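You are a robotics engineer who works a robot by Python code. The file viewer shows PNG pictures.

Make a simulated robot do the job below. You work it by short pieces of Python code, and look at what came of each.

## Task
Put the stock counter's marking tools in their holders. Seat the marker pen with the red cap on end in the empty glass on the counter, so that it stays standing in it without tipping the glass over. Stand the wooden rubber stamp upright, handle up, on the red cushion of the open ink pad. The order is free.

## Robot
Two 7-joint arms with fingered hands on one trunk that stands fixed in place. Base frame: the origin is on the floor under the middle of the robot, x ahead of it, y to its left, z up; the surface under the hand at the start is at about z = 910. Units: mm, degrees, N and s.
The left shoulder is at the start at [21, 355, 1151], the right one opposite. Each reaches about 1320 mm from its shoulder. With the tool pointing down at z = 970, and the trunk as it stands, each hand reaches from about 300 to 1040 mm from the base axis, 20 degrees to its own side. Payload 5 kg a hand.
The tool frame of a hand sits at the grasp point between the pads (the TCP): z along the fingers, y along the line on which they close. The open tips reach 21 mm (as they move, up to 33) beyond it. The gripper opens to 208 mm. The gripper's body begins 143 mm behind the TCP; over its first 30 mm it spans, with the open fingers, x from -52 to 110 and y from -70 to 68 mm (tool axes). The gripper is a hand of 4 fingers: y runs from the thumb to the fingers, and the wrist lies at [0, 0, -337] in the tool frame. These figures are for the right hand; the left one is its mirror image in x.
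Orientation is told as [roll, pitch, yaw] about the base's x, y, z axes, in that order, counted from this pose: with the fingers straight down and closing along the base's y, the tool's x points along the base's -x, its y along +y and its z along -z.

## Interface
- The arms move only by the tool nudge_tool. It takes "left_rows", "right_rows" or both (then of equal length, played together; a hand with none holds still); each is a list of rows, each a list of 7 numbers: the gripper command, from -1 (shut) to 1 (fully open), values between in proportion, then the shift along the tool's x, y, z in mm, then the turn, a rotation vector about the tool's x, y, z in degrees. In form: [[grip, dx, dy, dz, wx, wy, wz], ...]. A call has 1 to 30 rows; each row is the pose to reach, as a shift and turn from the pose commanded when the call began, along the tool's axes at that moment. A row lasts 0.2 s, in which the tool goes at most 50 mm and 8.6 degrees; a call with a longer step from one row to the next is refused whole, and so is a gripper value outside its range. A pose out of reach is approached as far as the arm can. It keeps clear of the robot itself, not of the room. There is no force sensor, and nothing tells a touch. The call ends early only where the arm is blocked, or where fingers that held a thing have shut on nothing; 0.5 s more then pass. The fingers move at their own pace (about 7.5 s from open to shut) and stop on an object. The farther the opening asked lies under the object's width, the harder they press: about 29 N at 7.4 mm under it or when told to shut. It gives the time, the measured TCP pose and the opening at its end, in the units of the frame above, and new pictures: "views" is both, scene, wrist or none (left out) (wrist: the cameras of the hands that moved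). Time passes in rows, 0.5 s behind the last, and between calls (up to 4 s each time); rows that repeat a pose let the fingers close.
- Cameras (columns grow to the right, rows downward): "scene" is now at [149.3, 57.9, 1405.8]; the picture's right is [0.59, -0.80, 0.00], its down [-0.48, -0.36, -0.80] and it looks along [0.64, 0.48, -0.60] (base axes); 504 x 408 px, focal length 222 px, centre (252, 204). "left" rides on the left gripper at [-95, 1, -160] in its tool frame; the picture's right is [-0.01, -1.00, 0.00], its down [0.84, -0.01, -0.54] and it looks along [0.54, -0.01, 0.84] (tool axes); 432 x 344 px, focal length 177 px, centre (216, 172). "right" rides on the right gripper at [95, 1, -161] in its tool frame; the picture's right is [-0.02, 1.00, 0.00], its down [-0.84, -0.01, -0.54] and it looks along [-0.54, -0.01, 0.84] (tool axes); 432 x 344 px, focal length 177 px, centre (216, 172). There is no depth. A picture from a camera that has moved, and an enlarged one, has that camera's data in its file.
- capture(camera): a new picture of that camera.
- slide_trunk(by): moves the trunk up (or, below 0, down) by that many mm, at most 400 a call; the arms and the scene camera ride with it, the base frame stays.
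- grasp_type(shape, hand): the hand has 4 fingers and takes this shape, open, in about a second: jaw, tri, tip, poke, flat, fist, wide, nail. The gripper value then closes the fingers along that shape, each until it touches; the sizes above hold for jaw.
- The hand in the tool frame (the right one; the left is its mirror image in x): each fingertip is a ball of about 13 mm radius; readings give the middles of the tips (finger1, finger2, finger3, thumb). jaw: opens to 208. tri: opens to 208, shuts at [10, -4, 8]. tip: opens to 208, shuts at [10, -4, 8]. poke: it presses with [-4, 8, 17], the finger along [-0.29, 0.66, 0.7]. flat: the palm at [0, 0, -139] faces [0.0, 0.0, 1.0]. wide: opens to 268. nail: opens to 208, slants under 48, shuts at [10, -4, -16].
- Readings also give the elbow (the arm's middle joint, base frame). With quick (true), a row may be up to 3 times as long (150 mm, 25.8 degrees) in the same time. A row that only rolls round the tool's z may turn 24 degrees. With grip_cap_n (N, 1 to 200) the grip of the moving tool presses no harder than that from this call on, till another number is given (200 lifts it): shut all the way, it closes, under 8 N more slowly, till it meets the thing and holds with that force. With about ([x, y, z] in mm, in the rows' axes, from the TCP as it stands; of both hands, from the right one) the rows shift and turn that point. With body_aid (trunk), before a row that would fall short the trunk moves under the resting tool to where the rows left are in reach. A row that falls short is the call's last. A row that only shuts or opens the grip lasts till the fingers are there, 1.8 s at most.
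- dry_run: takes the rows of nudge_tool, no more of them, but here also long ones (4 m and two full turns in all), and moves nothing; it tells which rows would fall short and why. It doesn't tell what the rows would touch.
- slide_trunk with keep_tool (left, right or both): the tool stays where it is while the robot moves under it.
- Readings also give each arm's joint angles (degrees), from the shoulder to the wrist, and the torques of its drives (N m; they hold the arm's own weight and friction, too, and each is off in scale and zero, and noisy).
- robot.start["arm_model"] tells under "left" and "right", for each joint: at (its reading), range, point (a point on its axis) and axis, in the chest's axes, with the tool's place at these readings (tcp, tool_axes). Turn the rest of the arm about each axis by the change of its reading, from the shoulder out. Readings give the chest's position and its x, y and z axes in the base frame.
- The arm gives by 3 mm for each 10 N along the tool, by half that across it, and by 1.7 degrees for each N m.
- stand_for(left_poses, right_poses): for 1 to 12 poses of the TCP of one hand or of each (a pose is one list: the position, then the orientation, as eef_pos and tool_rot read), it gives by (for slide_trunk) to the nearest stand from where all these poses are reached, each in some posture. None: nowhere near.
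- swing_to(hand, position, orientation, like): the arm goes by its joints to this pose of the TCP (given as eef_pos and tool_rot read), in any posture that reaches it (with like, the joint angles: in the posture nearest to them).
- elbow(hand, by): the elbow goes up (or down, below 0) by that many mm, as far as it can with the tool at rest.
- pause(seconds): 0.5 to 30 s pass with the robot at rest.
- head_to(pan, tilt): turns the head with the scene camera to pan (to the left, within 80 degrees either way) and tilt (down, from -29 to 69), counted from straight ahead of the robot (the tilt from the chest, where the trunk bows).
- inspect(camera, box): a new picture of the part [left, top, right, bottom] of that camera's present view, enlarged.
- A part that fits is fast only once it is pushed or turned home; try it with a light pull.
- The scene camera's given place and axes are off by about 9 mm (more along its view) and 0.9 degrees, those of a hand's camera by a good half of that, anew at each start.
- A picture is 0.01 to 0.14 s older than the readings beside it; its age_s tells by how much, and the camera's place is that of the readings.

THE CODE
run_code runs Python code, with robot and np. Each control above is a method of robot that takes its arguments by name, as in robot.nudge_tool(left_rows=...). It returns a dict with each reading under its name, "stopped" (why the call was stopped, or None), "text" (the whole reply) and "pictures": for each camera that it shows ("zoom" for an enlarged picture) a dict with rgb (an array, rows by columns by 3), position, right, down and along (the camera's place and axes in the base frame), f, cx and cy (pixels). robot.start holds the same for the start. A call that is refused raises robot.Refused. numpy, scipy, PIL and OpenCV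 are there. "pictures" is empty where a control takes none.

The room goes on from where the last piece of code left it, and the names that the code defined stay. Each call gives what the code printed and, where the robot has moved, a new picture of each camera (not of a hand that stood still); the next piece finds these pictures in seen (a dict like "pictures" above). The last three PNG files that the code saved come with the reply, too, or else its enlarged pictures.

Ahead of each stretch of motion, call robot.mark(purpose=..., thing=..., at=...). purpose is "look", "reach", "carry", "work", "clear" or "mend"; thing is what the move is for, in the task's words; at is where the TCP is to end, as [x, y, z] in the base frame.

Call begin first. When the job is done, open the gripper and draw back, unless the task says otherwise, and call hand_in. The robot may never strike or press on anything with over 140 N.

Request:
begin()

```text
The code runs in /workdir/runs/start0.
time_s: 0.0
left_eef_pos: [578.4, 570.0, 1123.4]
left_tool_rot: [0.0, 0.0, 24.2]
left_width: 207.9
left_shape: jaw
left_fingertips: [[-29.1, 117.2, 6.9], [28.6, 117.0, 8.3], [29.2, -116.1, 8.2], [-29.4, -117.2, 8.2]]
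left_joint angles: [-14.1, 130.2, 22.8, 102.2, -51.3, 85.8, -41.7]
left_joint torques: [36.05, 29.89, 25.74, -15.4, 0.17, 0.0, -0.06]
left_elbow: [136.3, 735.9, 1472.2]
right_eef_pos: [571.5, 0.6, 1148.6]
right_tool_rot: [0.0, 0.1, 24.3]
right_width: 207.8
right_shape: jaw
right_fingertips: [[28.9, 116.2, 9.4], [-29.0, 115.6, 9.3], [-29.5, -115.7, 8.5], [29.3, -117.2, 7.7]]
right_joint angles: [107.3, 12.7, -72.1, 91.9, -71.4, 110.2, 151.0]
right_joint torques: [55.93, 0.26, 21.81, -9.88, -0.43, 0.15, -0.45]
right_elbow: [498.8, -432.2, 1309.3]
trunk travel left (down, up): [-529.0, 92.0]
chest position: [0.8, 0.2, 1151.5]
chest axes: [[1.0, 0.0, -0.0026], [0.0, 1.0, 0.0], [0.0026, 0.0, 1.0]]
head pan, tilt: [36.5, 36.8]
at 0 s; pictures: scene, right, left
```

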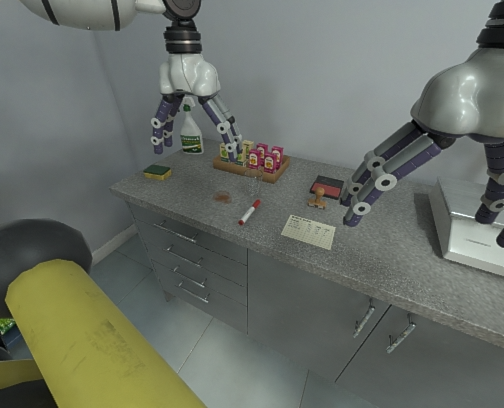

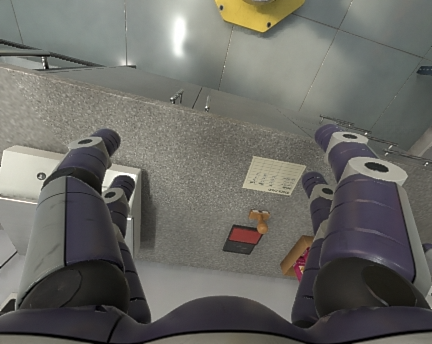

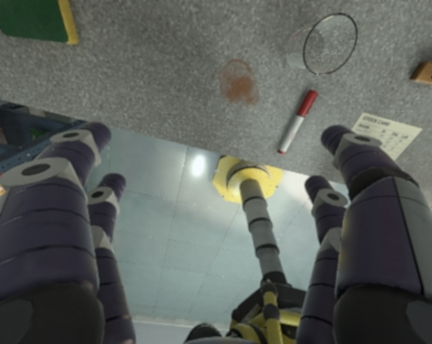

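```python
from PIL import Image
import json
print(robot.start.keys())
for k,p in robot.start['pictures'].items():
    print(k,{a:(np.round(b,4) if a!='rgb' else b.shape) for a,b in p.items()})
print(robot.start['arm_model'])
Z={}
def zoom(name,cam,box):
    r=robot.inspect(camera=cam,box=box)
    p=r['pictures']['zoom']; Z[name]=p
    Image.fromarray(p['rgb']).save(name+'.png')
    print(name,{a:(np.round(b,4) if a!='rgb' else b.shape) for a,b in p.items()})
    return p
zoom('s1','scene',[200,150,290,230]);zoom('s2','scene',[290,160,360,220]);zoom('l1','left',[260,0,380,160]);
```

```text
dict_keys(['stopped', 'text', 'time_s', 'left_eef_pos', 'left_tool_rot', 'left_width', 'left_shape', 'left_fingertips', 'left_joint angles', 'left_joint torques', 'left_elbow', 'right_eef_pos', 'right_tool_rot', 'right_width', 'right_shape', 'right_fingertips', 'right_joint angles', 'right_joint torques', 'right_elbow', 'trunk travel left (down, up)', 'chest position', 'chest axes', 'head pan, tilt', 'pictures', 'arm_model'])
scene {'position': array([ 149.3,   57.9, 1405.8]), 'right': array([ 0.595 , -0.8037,  0.    ]), 'down': array([-0.4813, -0.3563, -0.8009]), 'along': array([ 0.6437,  0.4765, -0.5988]), 'f': np.float64(221.9), 'cx': np.float64(252.0), 'cy': np.float64(204.0), 'age_s': np.float64(0.028), 'rgb': (408, 504, 3)}
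right {'position': array([ 484.1,  -38.6, 1309.2]), 'right': array([-3.981e-01,  9.173e-01, -7.000e-04]), 'down': array([0.7731, 0.3359, 0.5381]), 'along': array([ 0.4938,  0.2137, -0.8429]), 'f': np.float64(176.8), 'cx': np.float64(216.0), 'cy': np.float64(172.0), 'age_s': np.float64(0.043), 'rgb': (344, 432, 3)}
left {'position': array([ 666.1,  609.6, 1285.3]), 'right': array([ 4.251e-01, -9.052e-01,  8.000e-04]), 'down': array([-0.7625, -0.3576,  0.5392]), 'along': array([-0.4878, -0.2298, -0.8422]), 'f': np.float64(176.8), 'cx': np.float64(216.0), 'cy': np.float64(172.0), 'age_s': np.float64(0.045), 'rgb': (344, 432, 3)}
{'left': {'at': [-14.11, 130.15, 22.8, 102.19, -51.28, 85.77, -41.73], 'range': [[-66.0, 170.0], [-23.0, 147.0], [-147.0, 147.0], [2.0, 144.0], [-164.0, 164.0], [-115.0, 115.0], [-172.0, 172.0]], 'point': [[20.0, 268.6, 0.0], [20.0, 355.3, 0.0], [44.1, 472.2, 95.6], [136.1, 735.6, 321.0], [286.6, 700.3, 333.5], [578.1, 570.6, 310.7], [578.2, 570.5, 255.7]], 'axis': [[0.0, -1.0, 0.0], [0.9698, 0.0, -0.2439], [-0.1573, -0.7644, -0.6253], [0.2039, 0.5944, -0.7779], [-0.9113, 0.4056, 0.0711], [0.4067, 0.9136, 0.0006], [-0.0027, 0.0005, 1.0]], 'slides': [False, False, False, False, False, False, False], 'tcp': [579.0, 570.4, -26.4], 'tool_axes': [[-0.9116, -0.4111, -0.0022], [-0.4111, 0.9116, -0.0016], [0.0027, -0.0005, -1.0]]}, 'right': {'at': [107.3, 12.7, -72.06, 91.91, -71.39, 110.25, 150.98], 'range': [[-66.0, 170.0], [-23.0, 147.0], [-147.0, 147.0], [2.0, 144.0], [-164.0, 164.0], [-115.0, 115.0], [-172.0, 172.0]], 'point': [[20.0, -268.6, 0.0], [20.0, -355.3, 0.0], [162.4, -388.9, 44.3], [498.7, -432.8, 161.0], [545.0, -299.1, 224.4], [569.6, 0.0, 335.2], [569.8, 0.0, 280.2]], 'axis': [[0.0, -1.0, 0.0], [0.2973, 0.0, -0.9548], [0.9314, -0.2198, 0.29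], [-0.3475, -0.3005, 0.8882], [0.0769, 0.9349, 0.3464], [-0.9966, 0.0829, -0.0025], [0.0025, 0.0001, -1.0]], 'slides': [False, False, False, False, False, False, False], 'tcp': [570.5, 0.0, -2.0], 'tool_axes': [[-0.9116, -0.411, -0.0023], [-0.411, 0.9116, -0.0009], [0.0025, 0.0001, -1.0]]}}
s1 {'position': array([ 149.3,   57.9, 1405.8]), 'right': array([ 0.595 , -0.8037,  0.    ]), 'down': array([-0.4813, -0.3563, -0.8009]), 'along': array([ 0.6437,  0.4765, -0.5988]), 'f': np.float64(1131.5), 'cx': np.float64(287.7), 'cy': np.float64(275.4), 'age_s': np.float64(0.028), 'rgb': (408, 504, 3)}
s2 {'position': array([ 149.3,   57.9, 1405.8]), 'right': array([ 0.595 , -0.8037,  0.    ]), 'down': array([-0.4813, -0.3563, -0.8009]), 'along': array([ 0.6437,  0.4765, -0.5988]), 'f': np.float64(1508.6), 'cx': np.float64(-244.4), 'cy': np.float64(299.2), 'age_s': np.float64(0.028), 'rgb': (408, 504, 3)}
l1 {'position': array([ 666.1,  609.6, 1285.3]), 'right': array([ 4.251e-01, -9.052e-01,  8.000e-04]), 'down': array([-0.7625, -0.3576,  0.5392]), 'along': array([-0.4878, -0.2298, -0.8422]), 'f': np.float64(380.1), 'cx': np.float64(-7.6), 'cy': np.float64(369.8), 'age_s': np.float64(0.045), 'rgb': (344, 432, 3)}
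at 0 s; pictures: s1.png, s2.png, l1.png
```

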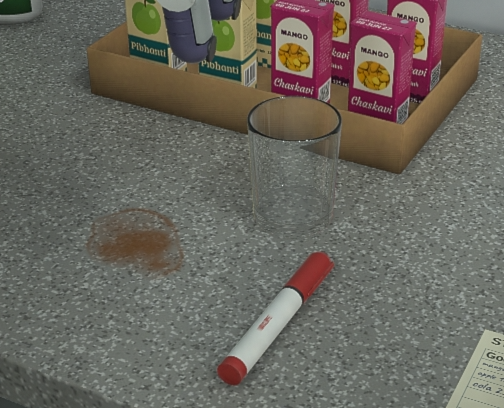

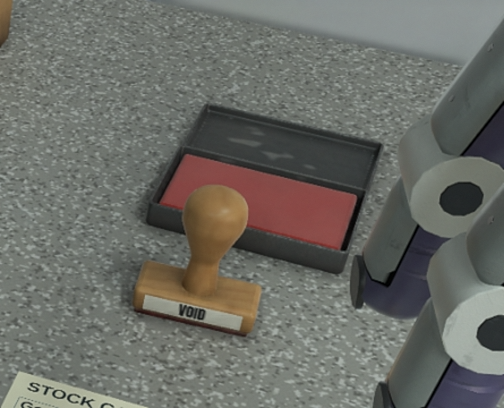

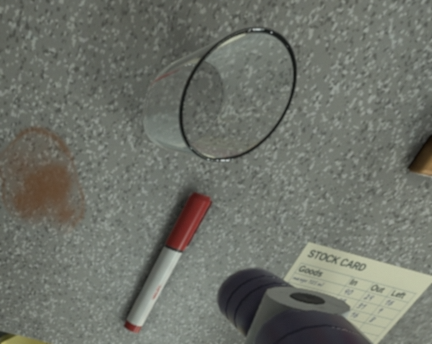

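```python
zoom('r1','right',[210,195,290,265]);zoom('l2','left',[270,80,340,160]);zoom('l3','left',[275,5,365,85]);
```

```text
r1 {'position': array([ 484.1,  -38.6, 1309.2]), 'right': array([-3.981e-01,  9.173e-01, -7.000e-04]), 'down': array([0.7731, 0.3359, 0.5381]), 'along': array([ 0.4938,  0.2137, -0.8429]), 'f': np.float64(868.8), 'cx': np.float64(48.9), 'cy': np.float64(-113.0), 'age_s': np.float64(0.043), 'rgb': (344, 432, 3)}
l2 {'position': array([ 666.1,  609.6, 1285.3]), 'right': array([ 4.251e-01, -9.052e-01,  8.000e-04]), 'down': array([-0.7625, -0.3576,  0.5392]), 'along': array([-0.4878, -0.2298, -0.8422]), 'f': np.float64(760.2), 'cx': np.float64(-166.7), 'cy': np.float64(395.6), 'age_s': np.float64(0.045), 'rgb': (344, 432, 3)}
l3 {'position': array([ 666.1,  609.6, 1285.3]), 'right': array([ 4.251e-01, -9.052e-01,  8.000e-04]), 'down': array([-0.7625, -0.3576,  0.5392]), 'along': array([-0.4878, -0.2298, -0.8422]), 'f': np.float64(760.2), 'cx': np.float64(-231.2), 'cy': np.float64(718.1), 'age_s': np.float64(0.045), 'rgb': (344, 432, 3)}
at 0 s; pictures: r1.png, l2.png, l3.png
```

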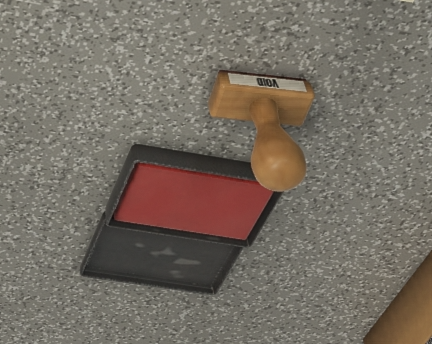

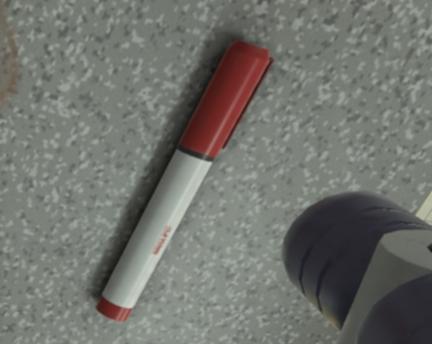

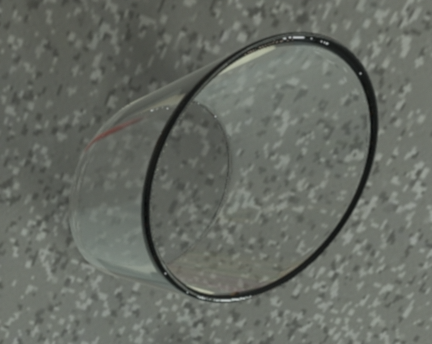

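```python
np.set_printoptions(precision=1,suppress=True)
def ray(p,u,v):
    d=np.array(p['along'])+np.array(p['right'])*(u-p['cx'])/p['f']+np.array(p['down'])*(v-p['cy'])/p['f']
    return np.array(p['position'],float),d/np.linalg.norm(d)
def onz(p,u,v,z):
    o,d=ray(p,u,v); return o+d*(z-o[2])/d[2]
def tri(*obs):
    A=np.zeros((3,3));b=np.zeros(3);R=[]
    for p,u,v in obs:
        o,d=ray(p,u,v);M=np.eye(3)-np.outer(d,d);A+=M;b+=M@o;R.append((o,M))
    x=np.linalg.solve(A,b)
    return x,[round(float(np.linalg.norm(M@(x-o))),1) for o,M in R]
def proj(p,X):
    d=np.array(X,float)-np.array(p['position']);z=d@np.array(p['along'])
    return np.stack([p['cx']+p['f']*(d@np.array(p['right']))/z,p['cy']+p['f']*(d@np.array(p['down']))/z],-1)
print('pen cap end',tri((Z['s1'],322,258),(Z['l2'],251,48)))
print('pen band',tri((Z['s1'],293,294),(Z['l2'],195,154)))
print('pen butt',tri((Z['s1'],231,373),(Z['l2'],113,315)))
for z in (910,919):
  print(z,onz(Z['s1'],322,258,z),onz(Z['l2'],251,48,z),onz(Z['s1'],231,373,z),onz(Z['l2'],113,315,z))
print('glass rim',tri((Z['s1'],294.5,119),(Z['l3'],260,168)))
print('knob',tri((Z['s2'],215,214),(Z['r1'],279,165)))
print('cushion corners')
print(tri((Z['s2'],185,154),(Z['r1'],247,239)))
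print(tri((Z['s2'],357,196),(Z['r1'],113,220)))
print(tri((Z['s2'],341,249),(Z['r1'],137,164)))
print('pad corner', tri((Z['s2'],383,144),(Z['r1'],81,274)),tri((Z['s2'],208,103),(Z['r1'],215,294)))
print('label', tri((Z['s2'],146,295),(Z['r1'],306,92)),tri((Z['s2'],243,317),(Z['r1'],229,84)),tri((Z['s2'],240,331),(Z['r1'],229,73)))
zoom('s3','scene',[272,200,345,260]);zoom('r2','right',[236,145,312,205]);zoom('l4','left',[345,100,432,170]);
```

```text
pen cap end (array([694.8, 428. , 930.5]), [2.8, 2.8])
pen band (array([648.9, 419.9, 929.8]), [2.8, 2.8])
pen butt (array([563.3, 403.8, 927.3]), [4.4, 4.4])
910 [715.  444.8 910. ] [698.7 415.2 910. ] [574.2 418.7 910. ] [561.5 390.5 910. ]
919 [704.7 437.7 919. ] [697.9 419.9 919. ] [566.5 412.2 919. ] [564.  395.7 919. ]
glass rim (array([ 740.4,  485.6, 1004.8]), [3.4, 3.4])
knob (array([808.9, 250.7, 972.3]), [5.1, 5.1])
cushion corners
(array([932.9, 312.9, 924.1]), [5.9, 5.9])
(array([948.8, 213.6, 925.3]), [4.7, 4.7])
(array([887.8, 201.8, 926.9]), [4.7, 4.7])
pad corner (array([1018.2,  220.8,  923.5]), [5.3, 5.3]) (array([1006.9,  329. ,  919.9]), [6.3, 6.3])
label (array([790.1, 271.8, 922.5]), [4.9, 4.9]) (array([801.7, 222.7, 923.7]), [4.3, 4.3]) (array([798.1, 221.7, 917.6]), [4.0, 4.0])
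s3 {'position': array([ 149.3,   57.9, 1405.8]), 'right': array([ 0.6, -0.8,  0. ]), 'down': array([-0.5, -0.4, -0.8]), 'along': array([ 0.6,  0.5, -0.6]), 'f': np.float64(1508.6), 'cx': np.float64(-132.2), 'cy': np.float64(27.2), 'age_s': np.float64(0.028), 'rgb': (408, 504, 3)}
r2 {'position': array([ 484.1,  -38.6, 1309.2]), 'right': array([-0.4,  0.9, -0. ]), 'down': array([0.8, 0.3, 0.5]), 'along': array([ 0.5,  0.2, -0.8]), 'f': np.float64(1004.9), 'cx': np.float64(-113.7), 'cy': np.float64(154.9), 'age_s': np.float64(0.043), 'rgb': (344, 432, 3)}
l4 {'position': array([ 666.1,  609.6, 1285.3]), 'right': array([ 0.4, -0.9,  0. ]), 'down': array([-0.8, -0.4,  0.5]), 'along': array([-0.5, -0.2, -0.8]), 'f': np.float64(868.8), 'cx': np.float64(-629.5), 'cy': np.float64(353.8), 'age_s': np.float64(0.045), 'rgb': (344, 432, 3)}
at 0 s; pictures: s3.png, r2.png, l4.png
```

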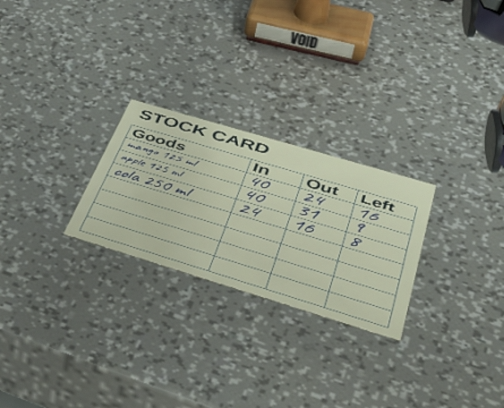

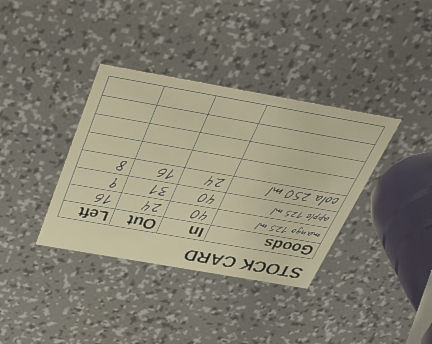

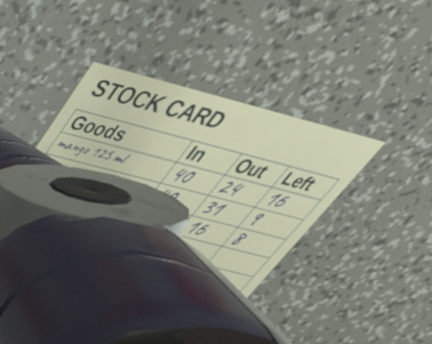

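```python
cs={'TL':[('s3',130,99),('r2',307,289),('l4',94,62)],'TR':[('s3',436,184),('r2',35,244),('l4',386,142)],
'BL':[('s3',64,235),('r2',402,119)],'BR':[('s3',400,341),('r2',101,64)]}
for k,v in cs.items():
    print(k,[onz(Z[n],a,b,910) for n,a,b in v], tri(*[(Z[n],a,b) for n,a,b in v]))
    if len(v)==3: print('   hands',tri(*[(Z[n],a,b) for n,a,b in v[1:]]))
for cam in ('scene','left','right'):
    p=robot.capture(camera=cam)['pictures'][cam];Z[cam+'0']=p
    Image.fromarray(p['rgb']).resize((p['rgb'].shape[1]*3,p['rgb'].shape[0]*3),Image.LANCZOS).save(cam+'0.png')
```

```text
TL [array([713. , 306.9, 910. ]), array([706.8, 293.9, 910. ]), array([711. , 292.7, 910. ])] (array([708.5, 298.6, 912.8]), [6.2, 5.6, 3.4])
   hands (array([709. , 293.9, 910.1]), [2.1, 2.1])
TR [array([743.8, 157.3, 910. ]), array([736.8, 151.8, 910. ]), array([741.3, 146.3, 910. ])] (array([738.4, 153.4, 913.4]), [3.2, 3.9, 2.7])
   hands (array([738.5, 150.8, 912. ]), [2.6, 2.6])
BL [array([607.1, 283.7, 910. ]), array([605.3, 272.6, 910. ])] (array([609.7, 282.9, 903.1]), [4.1, 4.1])
BR [array([637.4, 134.9, 910. ]), array([635.8, 131.2, 910. ])] (array([637.2, 133.6, 908.7]), [1.8, 1.8])
at 0 s; pictures: scene0.png, left0.png, right0.png
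```

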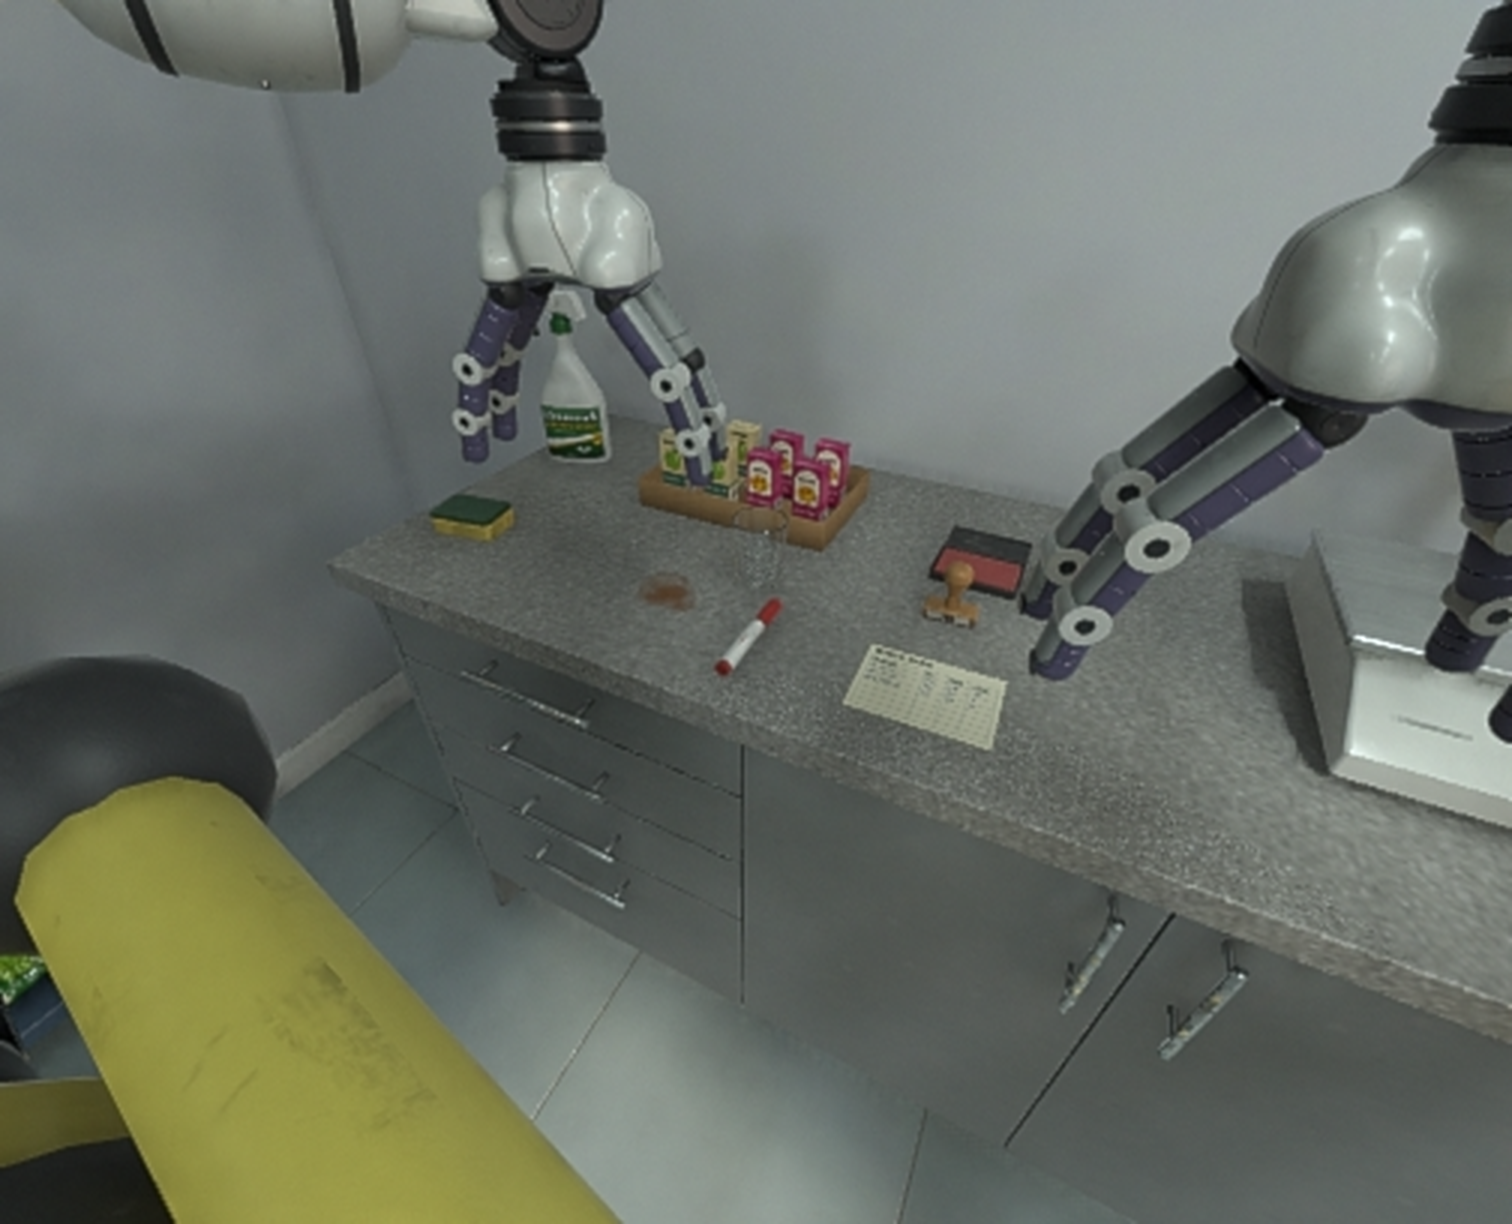

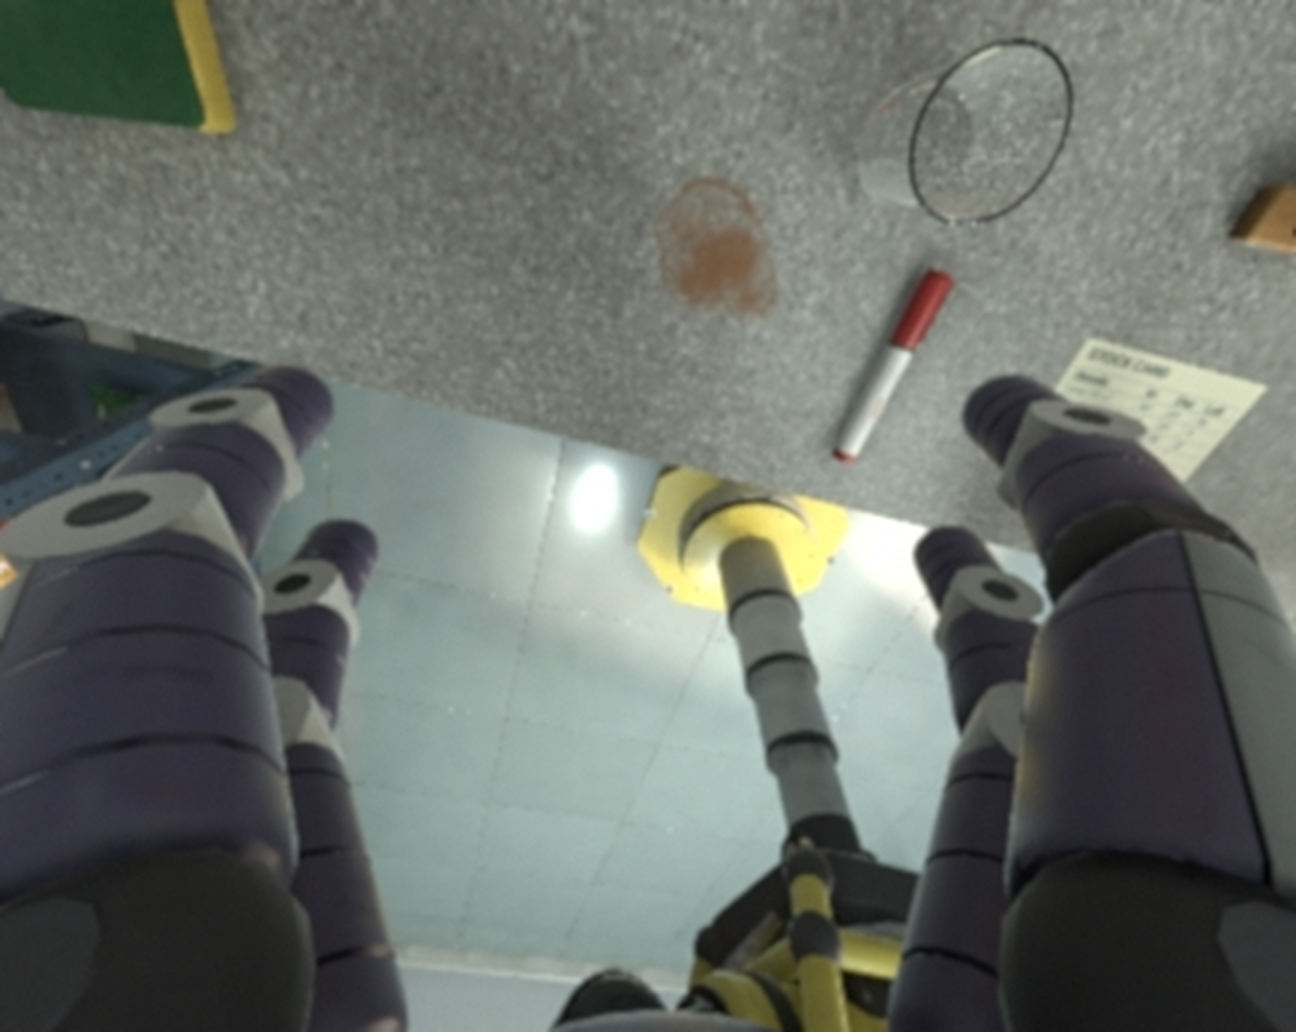

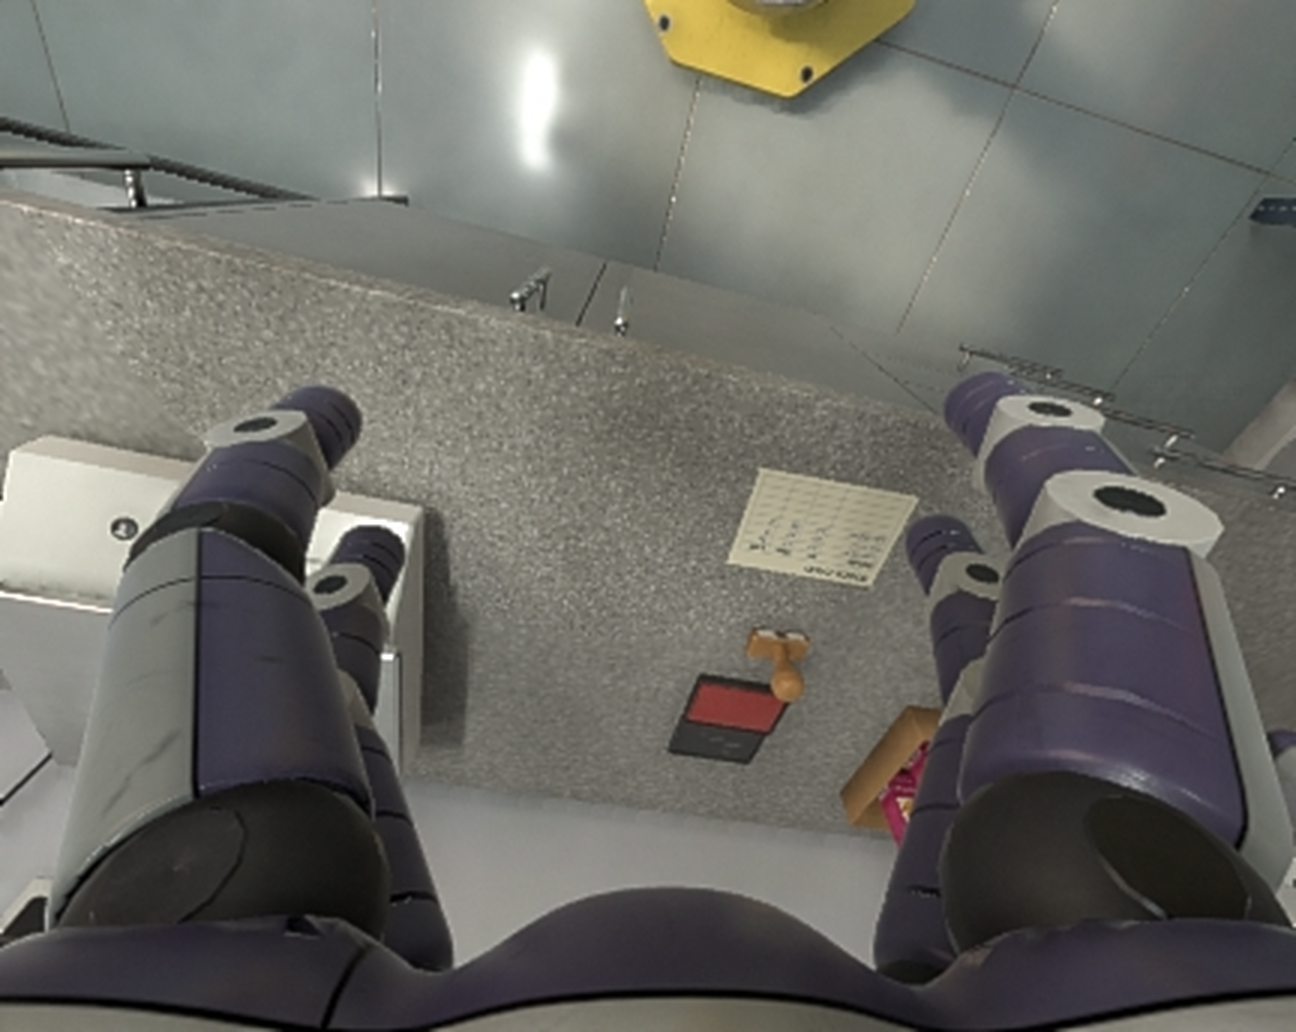

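```python
from scipy.spatial.transform import Rotation as Rot, Slerp
import cv2
R0=np.diag([-1.,1,-1])
def Rof(rpy): return Rot.from_euler('xyz',rpy,degrees=True).as_matrix()@R0
def rpyof(R): return Rot.from_matrix(R@R0.T).as_euler('xyz',degrees=True)
S=robot.start
def tipsW(r,h): return np.array(r[h+'_eef_pos'])+np.array(r[h+'_fingertips'])@Rof(r[h+'_tool_rot']).T
def zq(cam,box):
    return robot.inspect(camera=cam,box=[int(b) for b in box])['pictures']['zoom']
def sil(p,C,r,n=60):
    d=C-p['position'];D=np.linalg.norm(d);d=d/D
    a=np.cross(d,[0.3,0.2,1]);a/=np.linalg.norm(a);b=np.cross(d,a)
    t=np.linspace(0,2*np.pi,n,endpoint=False);rr=r*np.sqrt(1-(r/D)**2)
    return proj(p,C-d*r*r/D+rr*(np.outer(np.cos(t),a)+np.outer(np.sin(t),b)))
def dots(im,pts,c=(0,255,0),r=1):
    for u,v in np.atleast_2d(pts): 
        if abs(u)<5000 and abs(v)<5000: cv2.circle(im,(int(round(u)),int(round(v))),r,c,-1)
TZ={}
for cam,h,hw in (('left','left',30),('scene','left',14),('scene','right',22)):
    ims=[]
    for i,C in enumerate(tipsW(S,h)):
        u,v=proj(Z[cam+'0'],C)
        if u>480: continue
        p=zq(cam,[u-hw,v-hw,u+hw,v+hw]);TZ[cam,h,i]=p
        im=p['rgb'].copy();dots(im,sil(p,C,13));ims.append(im)
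    Image.fromarray(np.hstack(ims)).save(f't_{cam}_{h}.png')
```

```text
at 0 s; pictures: t_left_left.png, t_scene_right.png
```

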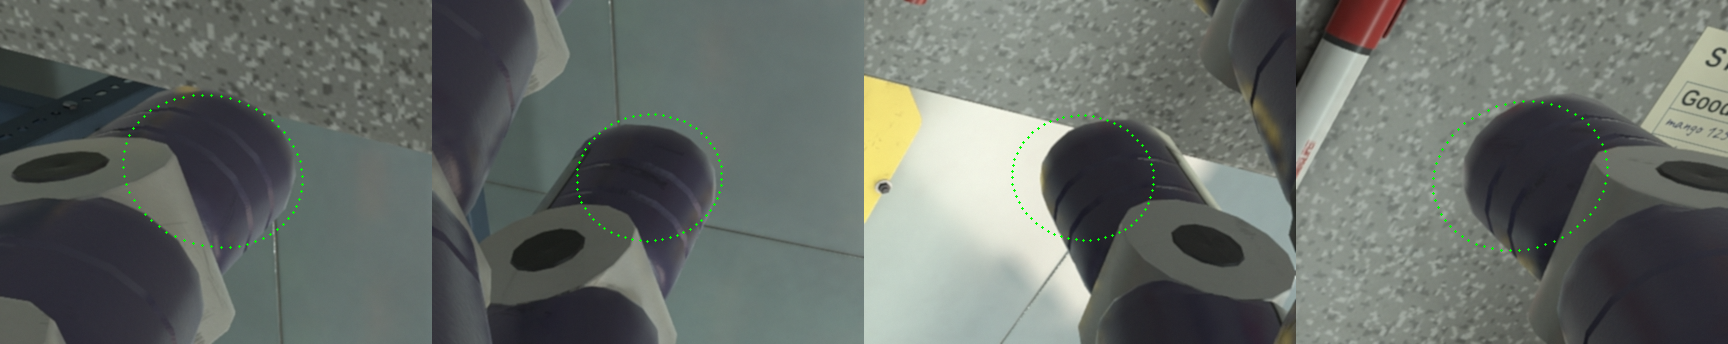

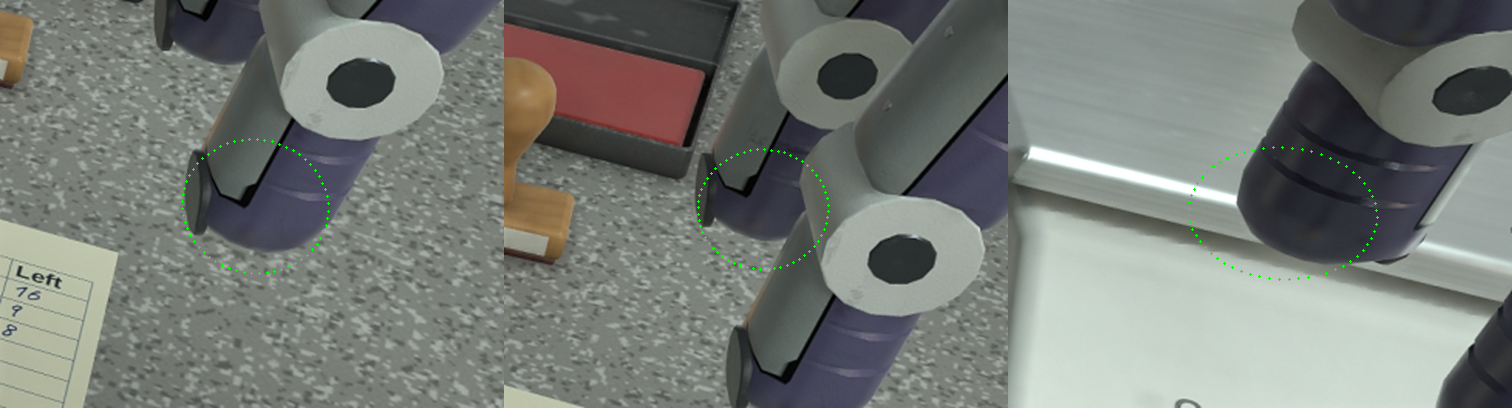

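```python
from scipy.optimize import least_squares
obs=dict(cs)
obs.update({'cap':[('s1',322,258),('l2',251,48)],'band':[('s1',293,297),('l2',195,154)],'butt':[('s1',231,373),('l2',113,315)],
'knob':[('s2',215,214),('r1',279,165)],'cFL':[('s2',185,154),('r1',247,239)],'cFR':[('s2',357,196),('r1',113,220)],'cNR':[('s2',341,249),('r1',137,164)],
'lidR':[('s2',383,144),('r1',81,274)],'lidL':[('s2',208,103),('r1',215,294)],
'lab1':[('s2',146,295),('r1',306,92)],'lab2':[('s2',243,317),('r1',229,84)],'lab3':[('s2',240,331),('r1',229,73)],'rim':[('s1',294.5,118),('l3',259,172)]})
zp={'TL':910.5,'TR':910.5,'BL':910.5,'BR':910.5,'cap':920,'band':920,'butt':919}
names=list(obs);ci={'s':0,'l':1,'r':2}
def corr(p,c):
    B=np.stack([p['right'],p['down'],p['along']],1).astype(float)
    B2=B@Rot.from_rotvec(np.radians(c[3:])).as_matrix()
    q=dict(p);q['position']=np.array(p['position'])+B@c[:3];q['right'],q['down'],q['along']=B2.T
    return q
X0=np.array([tri(*[(Z[n],a,b) for n,a,b in obs[k]])[0] for k in names])
tipoff={0:(8,-3),1:(10,4),2:(12,2),3:(12,-4)}
def res(x):
    C=x[:18].reshape(3,6);X=x[18:].reshape(-1,3);r=[]
    for k,Xk in zip(names,X):
        for n,a,b in obs[k]:
            r+=list((proj(corr(Z[n],C[ci[n[0]]]),Xk)-[a,b])/(1.0 if k in cs else 3))
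        if k in zp: r.append((Xk[2]-zp[k])/1.0)
    for i,T in enumerate(tipsW(S,'left')):
        p=TZ['left','left',i]; r+=list((proj(corr(p,C[1]),T)-proj(p,T)-tipoff[i])/8)
    r+=list(C[0]/[5,5,8,.5,.5,.5])+list(C[1]/[3,3,4,.3,.3,.3])+list(C[2]/[3,3,4,.3,.3,.3])
    return np.array(r)
sol=least_squares(res,np.r_[np.zeros(18),X0.ravel()])
CAL=sol.x[:18].reshape(3,6);P=dict(zip(names,sol.x[18:].reshape(-1,3)))
print(sol.cost);print(np.round(CAL,2).tolist())
for k in P: print(k,P[k])
def C_(n): return corr(Z[n],CAL[ci[n[0]]])
print('tray bottom corners',onz(C_('s1'),400,173,910),onz(C_('s1'),92,93,910),onz(C_('s1'),476,85,910))
print('wall',onz(C_('right0'),550/3,792/3,910),onz(C_('right0'),850/3,830/3,910),onz(C_('scene0'),900/3,477/3,910))
print('edge',onz(C_('left0'),400/3,403/3,910),onz(C_('left0'),850/3,510/3,910))
for n,pts in (('s2',[(146,262),(262,286),(256,315),(136,288)]),('r1',[(210,115),(304,125),(314,95),(216,86)])):
    print(n,[onz(C_(n),a,b,929) for a,b in pts])
print('knob dia',66/Z['s2']['f']*((P['knob']-Z['s2']['position'])@Z['s2']['along']),53/Z['r1']['f']*((P['knob']-Z['r1']['position'])@Z['r1']['along']))
zoom('s4','scene',[296,178,340,214]);zoom('s5','scene',[215,130,300,200])
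```

```text
8.378021987471634
[[3.26, 2.86, 15.06, -0.29, 0.4, -0.22], [-1.19, -0.09, 1.08, 0.01, -0.2, -0.04], [-2.07, 0.23, -6.09, -0.08, 0.08, 0.13]]
TL [708.8 296.9 910.4]
TR [738.7 152.  910.6]
BL [605.7 275.2 910.4]
BR [636.  130.9 910.6]
cap [696.3 423.  920.1]
band [649.2 414.6 919.9]
butt [563.7 399.  919.3]
knob [807.1 246.8 972.8]
cFL [928.7 306.9 926.1]
cFR [950.5 210.9 923.1]
cNR [889.4 199.4 924.9]
lidR [1020.3  218.   921.2]
lidL [1001.9  322.5  922. ]
lab1 [787.  266.6 925. ]
lab2 [800.7 219.2 924.1]
lab3 [796.9 218.1 918.1]
rim [743.3 480.1 994.1]
tray bottom corners [843.3 447.  910. ] [792.  740.7 910. ] [1014.8  471.7  910. ]
wall [1180.5  116.2  910. ] [1102.5  548.8  910. ] [1120.1  467.2  910. ]
edge [459.6 717.5 910. ] [524.6 360.4 910. ]
s2 [array([808.6, 277.2, 929. ]), array([825. , 219.6, 929. ]), array([799.4, 212.8, 929. ]), array([784. , 271.5, 929. ])]
r1 [array([825.4, 218.7, 929. ]), array([809.7, 278.4, 929. ]), array([784.2, 269.5, 929. ]), array([801.5, 209.6, 929. ])]
knob dia 33.80613338696234 30.74932433072838
s4 {'position': array([ 149.3,   57.9, 1405.8]), 'right': array([ 0.6, -0.8,  0. ]), 'down': array([-0.5, -0.4, -0.8]), 'along': array([ 0.6,  0.5, -0.6]), 'f': np.float64(2514.4), 'cx': np.float64(-496.0), 'cy': np.float64(294.7), 'age_s': np.float64(0.028), 'rgb': (408, 504, 3)}
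s5 {'position': array([ 149.3,   57.9, 1405.8]), 'right': array([ 0.6, -0.8,  0. ]), 'down': array([-0.5, -0.4, -0.8]), 'along': array([ 0.6,  0.5, -0.6]), 'f': np.float64(1293.1), 'cx': np.float64(219.9), 'cy': np.float64(431.3), 'age_s': np.float64(0.028), 'rgb': (408, 504, 3)}
at 0 s; pictures: s4.png, s5.png
```

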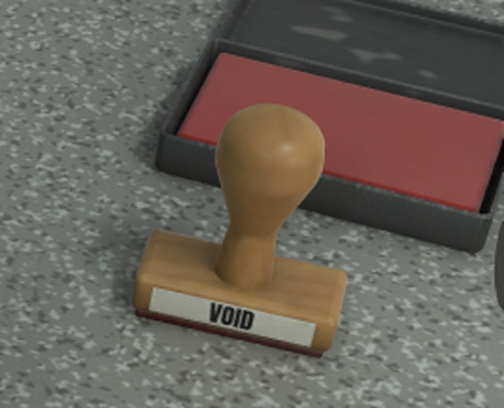

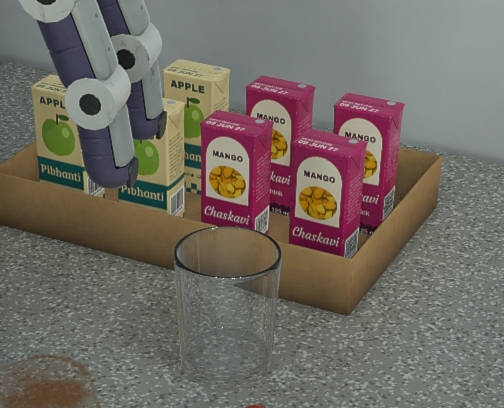

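```python
rimS=[(175,252),(183,237),(200,229),(225,226),(255,231),(275,243),(281,256),(270,272),(245,279),(215,278),(188,269)]
rimL=[(146,220),(156,150),(185,102),(235,57),(300,38),(350,57),(374,120),(358,190),(310,260),(250,294),(210,298),(165,275)]
def rr(x):
    return [np.linalg.norm(onz(C_(n),a,b,x[2])[:2]-x[:2])-x[3] for n,pts in (('s5',rimS),('l3',rimL)) for a,b in pts]
g=least_squares(rr,[743,480,994,33]);print(g.x,np.round(g.fun,1))
print('glass foot',[onz(C_('s5'),a,b,910) for a,b in [(180,358),(225,386),(270,362)]],[onz(C_('l3'),a,b,910) for a,b in [(70,215),(229,165),(180,103),(130,281)]])
print('box top', [onz(C_('s5'),a,b,1003) for a,b in [(201,123),(257,134),(295,141),(346,152)]])
CMD={'p':np.array(S['left_eef_pos'],float),'R':Rof(S['left_tool_rot'])}
def G(w): return float(np.clip(w/104-1,-1,1))
def rows_of(poses,grips,c=None):
    c=c or CMD
    if np.isscalar(grips): grips=[grips]*len(poses)
    return [[float(g)]+list(map(float,c['R'].T@(np.array(p)-c['p'])))+list(map(float,Rot.from_matrix(c['R'].T@R).as_rotvec(degrees=True))) for (p,R),g in zip(poses,grips)]
def ease(n): 
    t=np.arange(1,n+1)/n; return t*t*(3-2*t)
def bez(pts,t):
    pts=[np.array(p,float) for p in pts]
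    while len(pts)>1: pts=[a+(b-a)*t for a,b in zip(pts[:-1],pts[1:])]
    return pts[0]
def path(pts,R1,n,c=None,rot=(0,1)):
    c=c or CMD;sl=Slerp([0,1],Rot.from_matrix([c['R'],R1]))
    return [(bez([c['p']]+list(pts),t),sl(np.clip((t-rot[0])/(rot[1]-rot[0]),0,1)).as_matrix()) for t in ease(n)]
LOG=[]
def show(r):
    for k in ('stopped','time_s','left_eef_pos','left_tool_rot','left_width','left_fingertips','left_joint angles','left_joint torques','left_elbow'): print(k,r.get(k))
def play(poses,grips,**kw):
    r=robot.nudge_tool(left_rows=rows_of(poses,grips),**kw)
    CMD['p'],CMD['R']=np.array(poses[-1][0],float),poses[-1][1]
    LOG.append((dict(CMD),r));print('cmd',CMD['p'],rpyof(CMD['R']));show(r)
    if r['stopped']: print(r['text'])
    return r
Rs=Rof([0,0,15.8]);Rp=Rof([0,0,11.5]);Rpen=Rof([0,0,10.3])
print(robot.dry_run(left_rows=rows_of([([796,247,1050],Rs),([796,247,978],Rs),([899,255,1020],Rp),([899,255,992],Rp),([899,255,1070],Rp),([665,420,1050],Rpen),([665,420,925],Rpen),([665,420,1050],Rpen),([740,480,1140],Rof([0,-75,10.3])),([740,480,1025],Rof([0,-75,10.3]))],0))['text'])
```

```text
[741.9 479.7 994.1  33.5] [-0.3  0.9  1.4  0.9 -0.5 -1.1  0.1  2.1  1.2 -0.3 -0.8 -0.3  0.3 -0.4
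 -0.7 -0.7 -0.1  0.1 -0.5 -0.2 -0.7 -0.5  0. ]
glass foot [array([727.9, 508.1, 910. ]), array([719.7, 464.7, 910. ]), array([760.3, 457.1, 910. ])] [array([722.4, 501.8, 910. ]), array([762.7, 454.7, 910. ]), array([769.6, 485.7, 910. ]), array([714. , 464.1, 910. ])]
box top [array([ 872.6,  599.2, 1003. ]), array([ 881.7,  555.5, 1003. ]), array([ 888.4,  527. , 1003. ]), array([ 894.9,  488.2, 1003. ])]
left hand would fall short: row 1, 2, 3, 4, 5, 6, 10 (row 1: joint 1, 2 at its end (1 is at the shoulder); short by 44.0 mm and 1.0 degrees; another posture of the arm reaches the last pose; with body_aid the robot looks for a place from which the rows are in reach)
left fingertips at the last pose, as now bent (base frame): [[735.0, 598.0, 1051.0], [720.0, 596.0, 995.0], [763.0, 366.0, 995.0], [777.0, 368.0, 1051.0]]
at 0 s; pictures: scene
```

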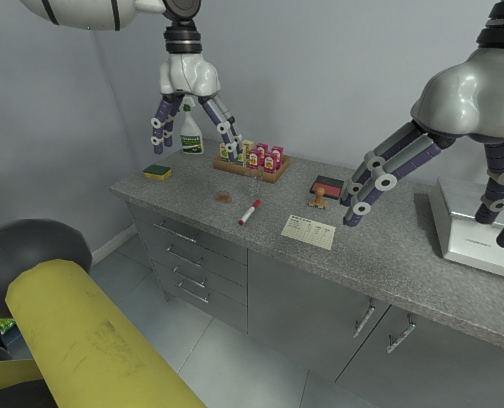

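```python
AM=S['arm_model'];CH=np.array(S['chest position']);CA=np.array(S['chest axes']).T
def fk(h,q,dz=0,full=False):
    m=AM[h];R=np.eye(3);t=np.zeros(3);pts=[]
    for i in range(7):
        a=np.array(m['axis'][i]);a=a/np.linalg.norm(a);p=np.array(m['point'][i])
        pts.append(CH+[0,0,dz]+CA@(R@p+t))
        Ri=Rot.from_rotvec(a*np.radians(q[i]-m['at'][i])).as_matrix()
        t=R@(p-Ri@p)+t;R=R@Ri
    P_=CH+[0,0,dz]+CA@(R@np.array(m['tcp'])+t);RR=CA@R@np.array(m['tool_axes']).T
    return (P_,RR,np.array(pts)) if full else (P_,RR)
def ik(h,p,R,q0,dz=0,w=0.02,mar=3):
    lo,hi=np.array(AM[h]['range']).T;q0=np.clip(q0,lo+mar+.01,hi-mar-.01)
    def f(q):
        a,b=fk(h,q,dz);return np.r_[a-p,5*Rot.from_matrix(R.T@b).as_rotvec(degrees=True),w*(q-q0)]
    s=least_squares(f,q0,bounds=(lo+mar,hi-mar),max_nfev=60);return s.x,np.linalg.norm(s.fun[:6])
qL=np.array(S['left_joint angles']);qR=np.array(S['right_joint angles'])
print(fk('left',qL,full=True))
rng=np.random.default_rng(0)
for nm,p,R in (('stamp',[796,247,978],Rs),('pad',[899,255,992],Rp),('pen',[665,420,925],Rpen),('glass',[740,480,1025],Rof([0,-75,10.3])),('glass-30',[740,480,1025],Rof([0,-75,-30])),('glass-60',[740,480,1025],Rof([0,-75,-60]))):
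    print(nm)
    for q0 in (qL,[130,40,-90,60,-60,90,100],[130,40,-90,60,60,-90,-100],[60,50,-60,90,0,60,0],[20,70,0,100,0,60,0]):
        q,e=ik('left',np.array(p),R,np.array(q0,float));print('  ',q,round(e,1),fk('left',q,full=True)[2][3])
print(robot.stand_for(right_poses=[[806,246,978,0,0,15.8],[909,253,992,0,0,11.5]])['text'])
print(robot.stand_for(left_poses=[[806,246,978,0,0,15.8],[909,253,992,0,0,11.5],[665,420,925,0,0,10.3],[740,480,1025,0,-75,-30]])['text'])
```

```text
(array([ 579.6,  570.6, 1123.8]), array([[-0.9, -0.4, -0. ],
       [-0.4,  0.9,  0. ],
       [-0. ,  0. , -1. ]]), array([[  20.8,  268.8, 1151.4],
       [  20.8,  355.5, 1151.4],
       [  45.2,  472.3, 1247.1],
       [ 137.8,  735.5, 1472.5],
       [ 288.3,  700.1, 1484.6],
       [ 579.7,  570.4, 1460.9],
       [ 579.6,  570.3, 1405.9]]))
stamp
   [-63.  144.   68.9  89.8 -69.   79.1 -25.2] 44.2 [ 412.9  627.1 1334.8]
   [106.9  30.  -97.8  79.9 -75.9  93.3 -25. ] 0.0 [ 462.3  578.8 1279.4]
   [ 105.4   33.5  -94.    99.9   90.   -91.4 -169. ] 131.4 [ 451.1  606.2 1266.2]
   [105.9  30.2 -96.1  79.9 -77.   94.2 -24.7] 0.0 [ 464.   579.6 1272. ]
   [ 88.5  28.  -67.9  79.9 -95.5 110.7 -23.6] 0.0 [ 487.2  564.4 1152.1]
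pad
   [-63.  144.   67.   82.7 -68.9  73.1 -36.7] 91.4 [ 413.2  627.4 1333.7]
   [105.6  20.  -99.   55.7 -76.   95.3 -43.3] 0.0 [ 496.1  495.1 1277.1]
   [ 121.5   27.5 -120.3   97.    90.   -67.5 -169. ] 184.9 [ 429.4  562.3 1378.3]
   [ 107.7   19.6 -103.7   55.7  -72.1   93.2  -43.9] 0.0 [ 492.7  492.3 1291.8]
   [ 95.2  19.5 -75.7  55.7 -95.2 105.9 -42.5] 0.0 [ 510.5  491.9 1203.8]
pen
   [-38.7 141.6  30.5 104.9 -55.1  63.8 -42.3] 0.0 [ 303.7  657.7 1451.1]
   [ 108.9   54.9 -101.8  104.9  -78.7   90.8  -30.6] 0.0 [ 329.2  751.3 1248.2]
   [ 140.4   40.4 -144.   127.2   87.7  -59.8 -169. ] 145.8 [ 301.   669.1 1441.7]
   [ 92.7  55.1 -80.6 104.9 -85.5 100.7 -29.3] 0.0 [ 342.2  752.3 1172.1]
   [ 76.3  51.3 -58.5 104.9 -93.4 112.  -29.2] 0.0 [ 358.5  733.7 1087.9]
glass
   [ -61.1  109.2   57.1  139.3 -161.    73.9    5.6] 22.8 [ 203.5  826.5 1228.5]
   [ 118.5   70.9 -122.4  139.3 -161.    73.9    5.4] 22.8 [ 203.4  826.7 1227.3]
   [ 123.4   69.2 -133.2  140.1    9.7  -73.8 -167.2] 0.0 [ 207.4  822.3 1243.5]
   [  25.6  -20.    12.9  139.1  161.    83.1 -109. ] 37.5 [260.4 189.  731.9]
   [ 115.1   71.6 -118.6  139.3 -161.    74.2    4. ] 22.8 [ 202.   828.9 1216.1]
glass-30
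   [ -16.1   83.2   15.4  124.3 -103.2   18.   -82.6] 0.0 [  40.9  862.7 1092.5]
   [ 104.    91.7 -108.7  124.3   73.1  -11.6  104.3] 0.1 [  43.5  866.  1144.9]
   [ 109.1   91.7 -113.7  124.3 -106.3   11.8  -76.4] 0.1 [  43.4  866.  1143.5]
   [ 58.1  91.8 -63.6 124.3  71.7 -10.2 106.4] 0.0 [  44.5  866.  1156.2]
   [  19.2   93.7  -26.3  124.3 -113.1    7.7  -67.5] 0.1 [  47.   865.2 1177.8]
glass-60
   [  20.8   57.2    2.7   99.6  -62.8   66.6 -139.8] 0.0 [152.5 784.9 907.7]
   [ 130.3   78.2 -144.    97.8    4.    44.4  169. ] 19.1 [ 136.   850.  1209.4]
   [  79.9   83.3  -83.2   99.6  -20.    44.7 -169. ] 0.1 [ 115.8  857.5 1138.9]
   [ 130.3   78.2 -144.    97.8    4.    44.4  169. ] 19.1 [ 136.   850.  1209.4]
   [  20.7   59.1    1.1   99.6  -60.7   64.8 -140.9] 0.0 [147.2 793.4 920.3]
by: None
by: 0.0
at 0 s; pictures: scene
```

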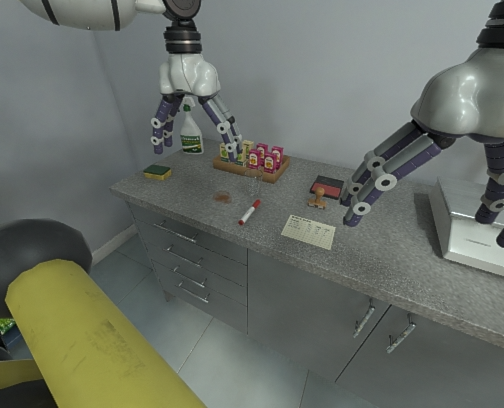

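```python
for pit in (-70,-78):
  for yaw in (0,-10,-20,-30,-40,-55):
    Rg=Rof([0,pit,yaw]);b=-Rg[:,2]
    seq=[([665,420,1020],Rpen),([665,420,920],Rpen),([655,418,1040],Rpen),([742,480,1130],Rg),([742,480,1025],Rg),(np.array([742,480,1050])+70*b,Rg),([740,330,1100],Rof([0,-20,5])),([796,247,1050],Rs),([796,247,978],Rs),([899,255,1020],Rp),([899,255,992],Rp),([899,255,1070],Rp)]
    print(pit,yaw,robot.dry_run(left_rows=rows_of(seq,0))['text'].split('\n')[0])
print('left wall foot',onz(C_('scene0'),280/3,785/3,0),onz(C_('scene0'),405/3,700/3,0),'counter end',onz(C_('scene0'),330/3,566/3,910))
print('rack',onz(C_('left0'),180/3,385/3,0),onz(C_('left0'),0,490/3,0),onz(C_('scene0'),15,345,0))
```

```text
-70 0 left hand would fall short: row 6, 8, 9, 10, 11, 12 (row 6: joint 4 at its end (1 is at the shoulder); short by 18.0 mm and 0.0 degrees; another posture of the arm reaches the last pose; with body_aid the robot looks for a place from which the rows are in reach)
-70 -10 left hand would fall short: row 8, 9, 10, 11, 12 (row 8: joint 1, 2 at its end (1 is at the shoulder); short by 28.0 mm and 6.0 degrees; another posture of the arm reaches the last pose; with body_aid the robot looks for a place from which the rows are in reach)
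-70 -20 left hand would fall short: row 8, 9, 10, 11, 12 (row 8: joint 1, 2 at its end (1 is at the shoulder); short by 28.0 mm and 6.0 degrees; another posture of the arm reaches the last pose; with body_aid the robot looks for a place from which the rows are in reach)
-70 -30 left hand would fall short: row 8, 9, 10, 11, 12 (row 8: joint 1, 2 at its end (1 is at the shoulder); short by 29.0 mm and 6.0 degrees; another posture of the arm reaches the last pose; with body_aid the robot looks for a place from which the rows are in reach)
-70 -40 left hand would fall short: row 8, 9, 10, 11, 12 (row 8: joint 1, 2 at its end (1 is at the shoulder); short by 29.0 mm and 6.0 degrees; another posture of the arm reaches the last pose; with body_aid the robot looks for a place from which the rows are in reach)
-70 -55 left hand would fall short: row 8, 9, 10, 11, 12 (row 8: joint 1, 2 at its end (1 is at the shoulder); short by 29.0 mm and 6.0 degrees; another posture of the arm reaches the last pose; with body_aid the robot looks for a place from which the rows are in reach)
-78 0 left hand would fall short: row 5, 6, 7, 8, 9, 10, 11, 12 (row 5: joint 1, 5 at its end (1 is at the shoulder); short by 61.0 mm and 1.0 degrees; another posture of the arm reaches the last pose; with body_aid the robot looks for a place from which the rows are in reach)
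-78 -10 left hand would fall short: row 5, 6 (row 5: joint 1, 5 at its end (1 is at the shoulder); short by 36.0 mm and 1.0 degrees; another posture of the arm reaches the last pose; with body_aid the robot looks for a place from which the rows are in reach)
-78 -20 left hand would fall short: row 8, 9, 10, 11, 12 (row 8: joint 1, 2 at its end (1 is at the shoulder); short by 29.0 mm and 6.0 degrees; another posture of the arm reaches the last pose; with body_aid the robot looks for a place from which the rows are in reach)
-78 -30 left hand would fall short: row 8, 9, 10, 11, 12 (row 8: joint 1, 2 at its end (1 is at the shoulder); short by 29.0 mm and 6.0 degrees; another posture of the arm reaches the last pose; with body_aid the robot looks for a place from which the rows are in reach)
-78 -40 left hand would fall short: row 8, 9, 10, 11, 12 (row 8: joint 1, 2 at its end (1 is at the shoulder); short by 29.0 mm and 6.0 degrees; another posture of the arm reaches the last pose; with body_aid the robot looks for a place from which the rows are in reach)
-78 -55 left hand would fall short: row 5, 8, 9, 10, 11, 12 (row 5: joint 1, 7 at its end (1 is at the shoulder); short by 13.0 mm and 1.0 degrees; another posture of the arm reaches the last pose; with body_aid the robot looks for a place from which the rows are in reach)
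left wall foot [ 324.7 1688.     0. ] [ 687. 1718.    0.] counter end [422.5 946.9 910. ]
rack [-225.5 1482.9    0. ] [-773.5 1942.     0. ] [-206.9 1433.6    0. ]
at 0 s; pictures: scene
```

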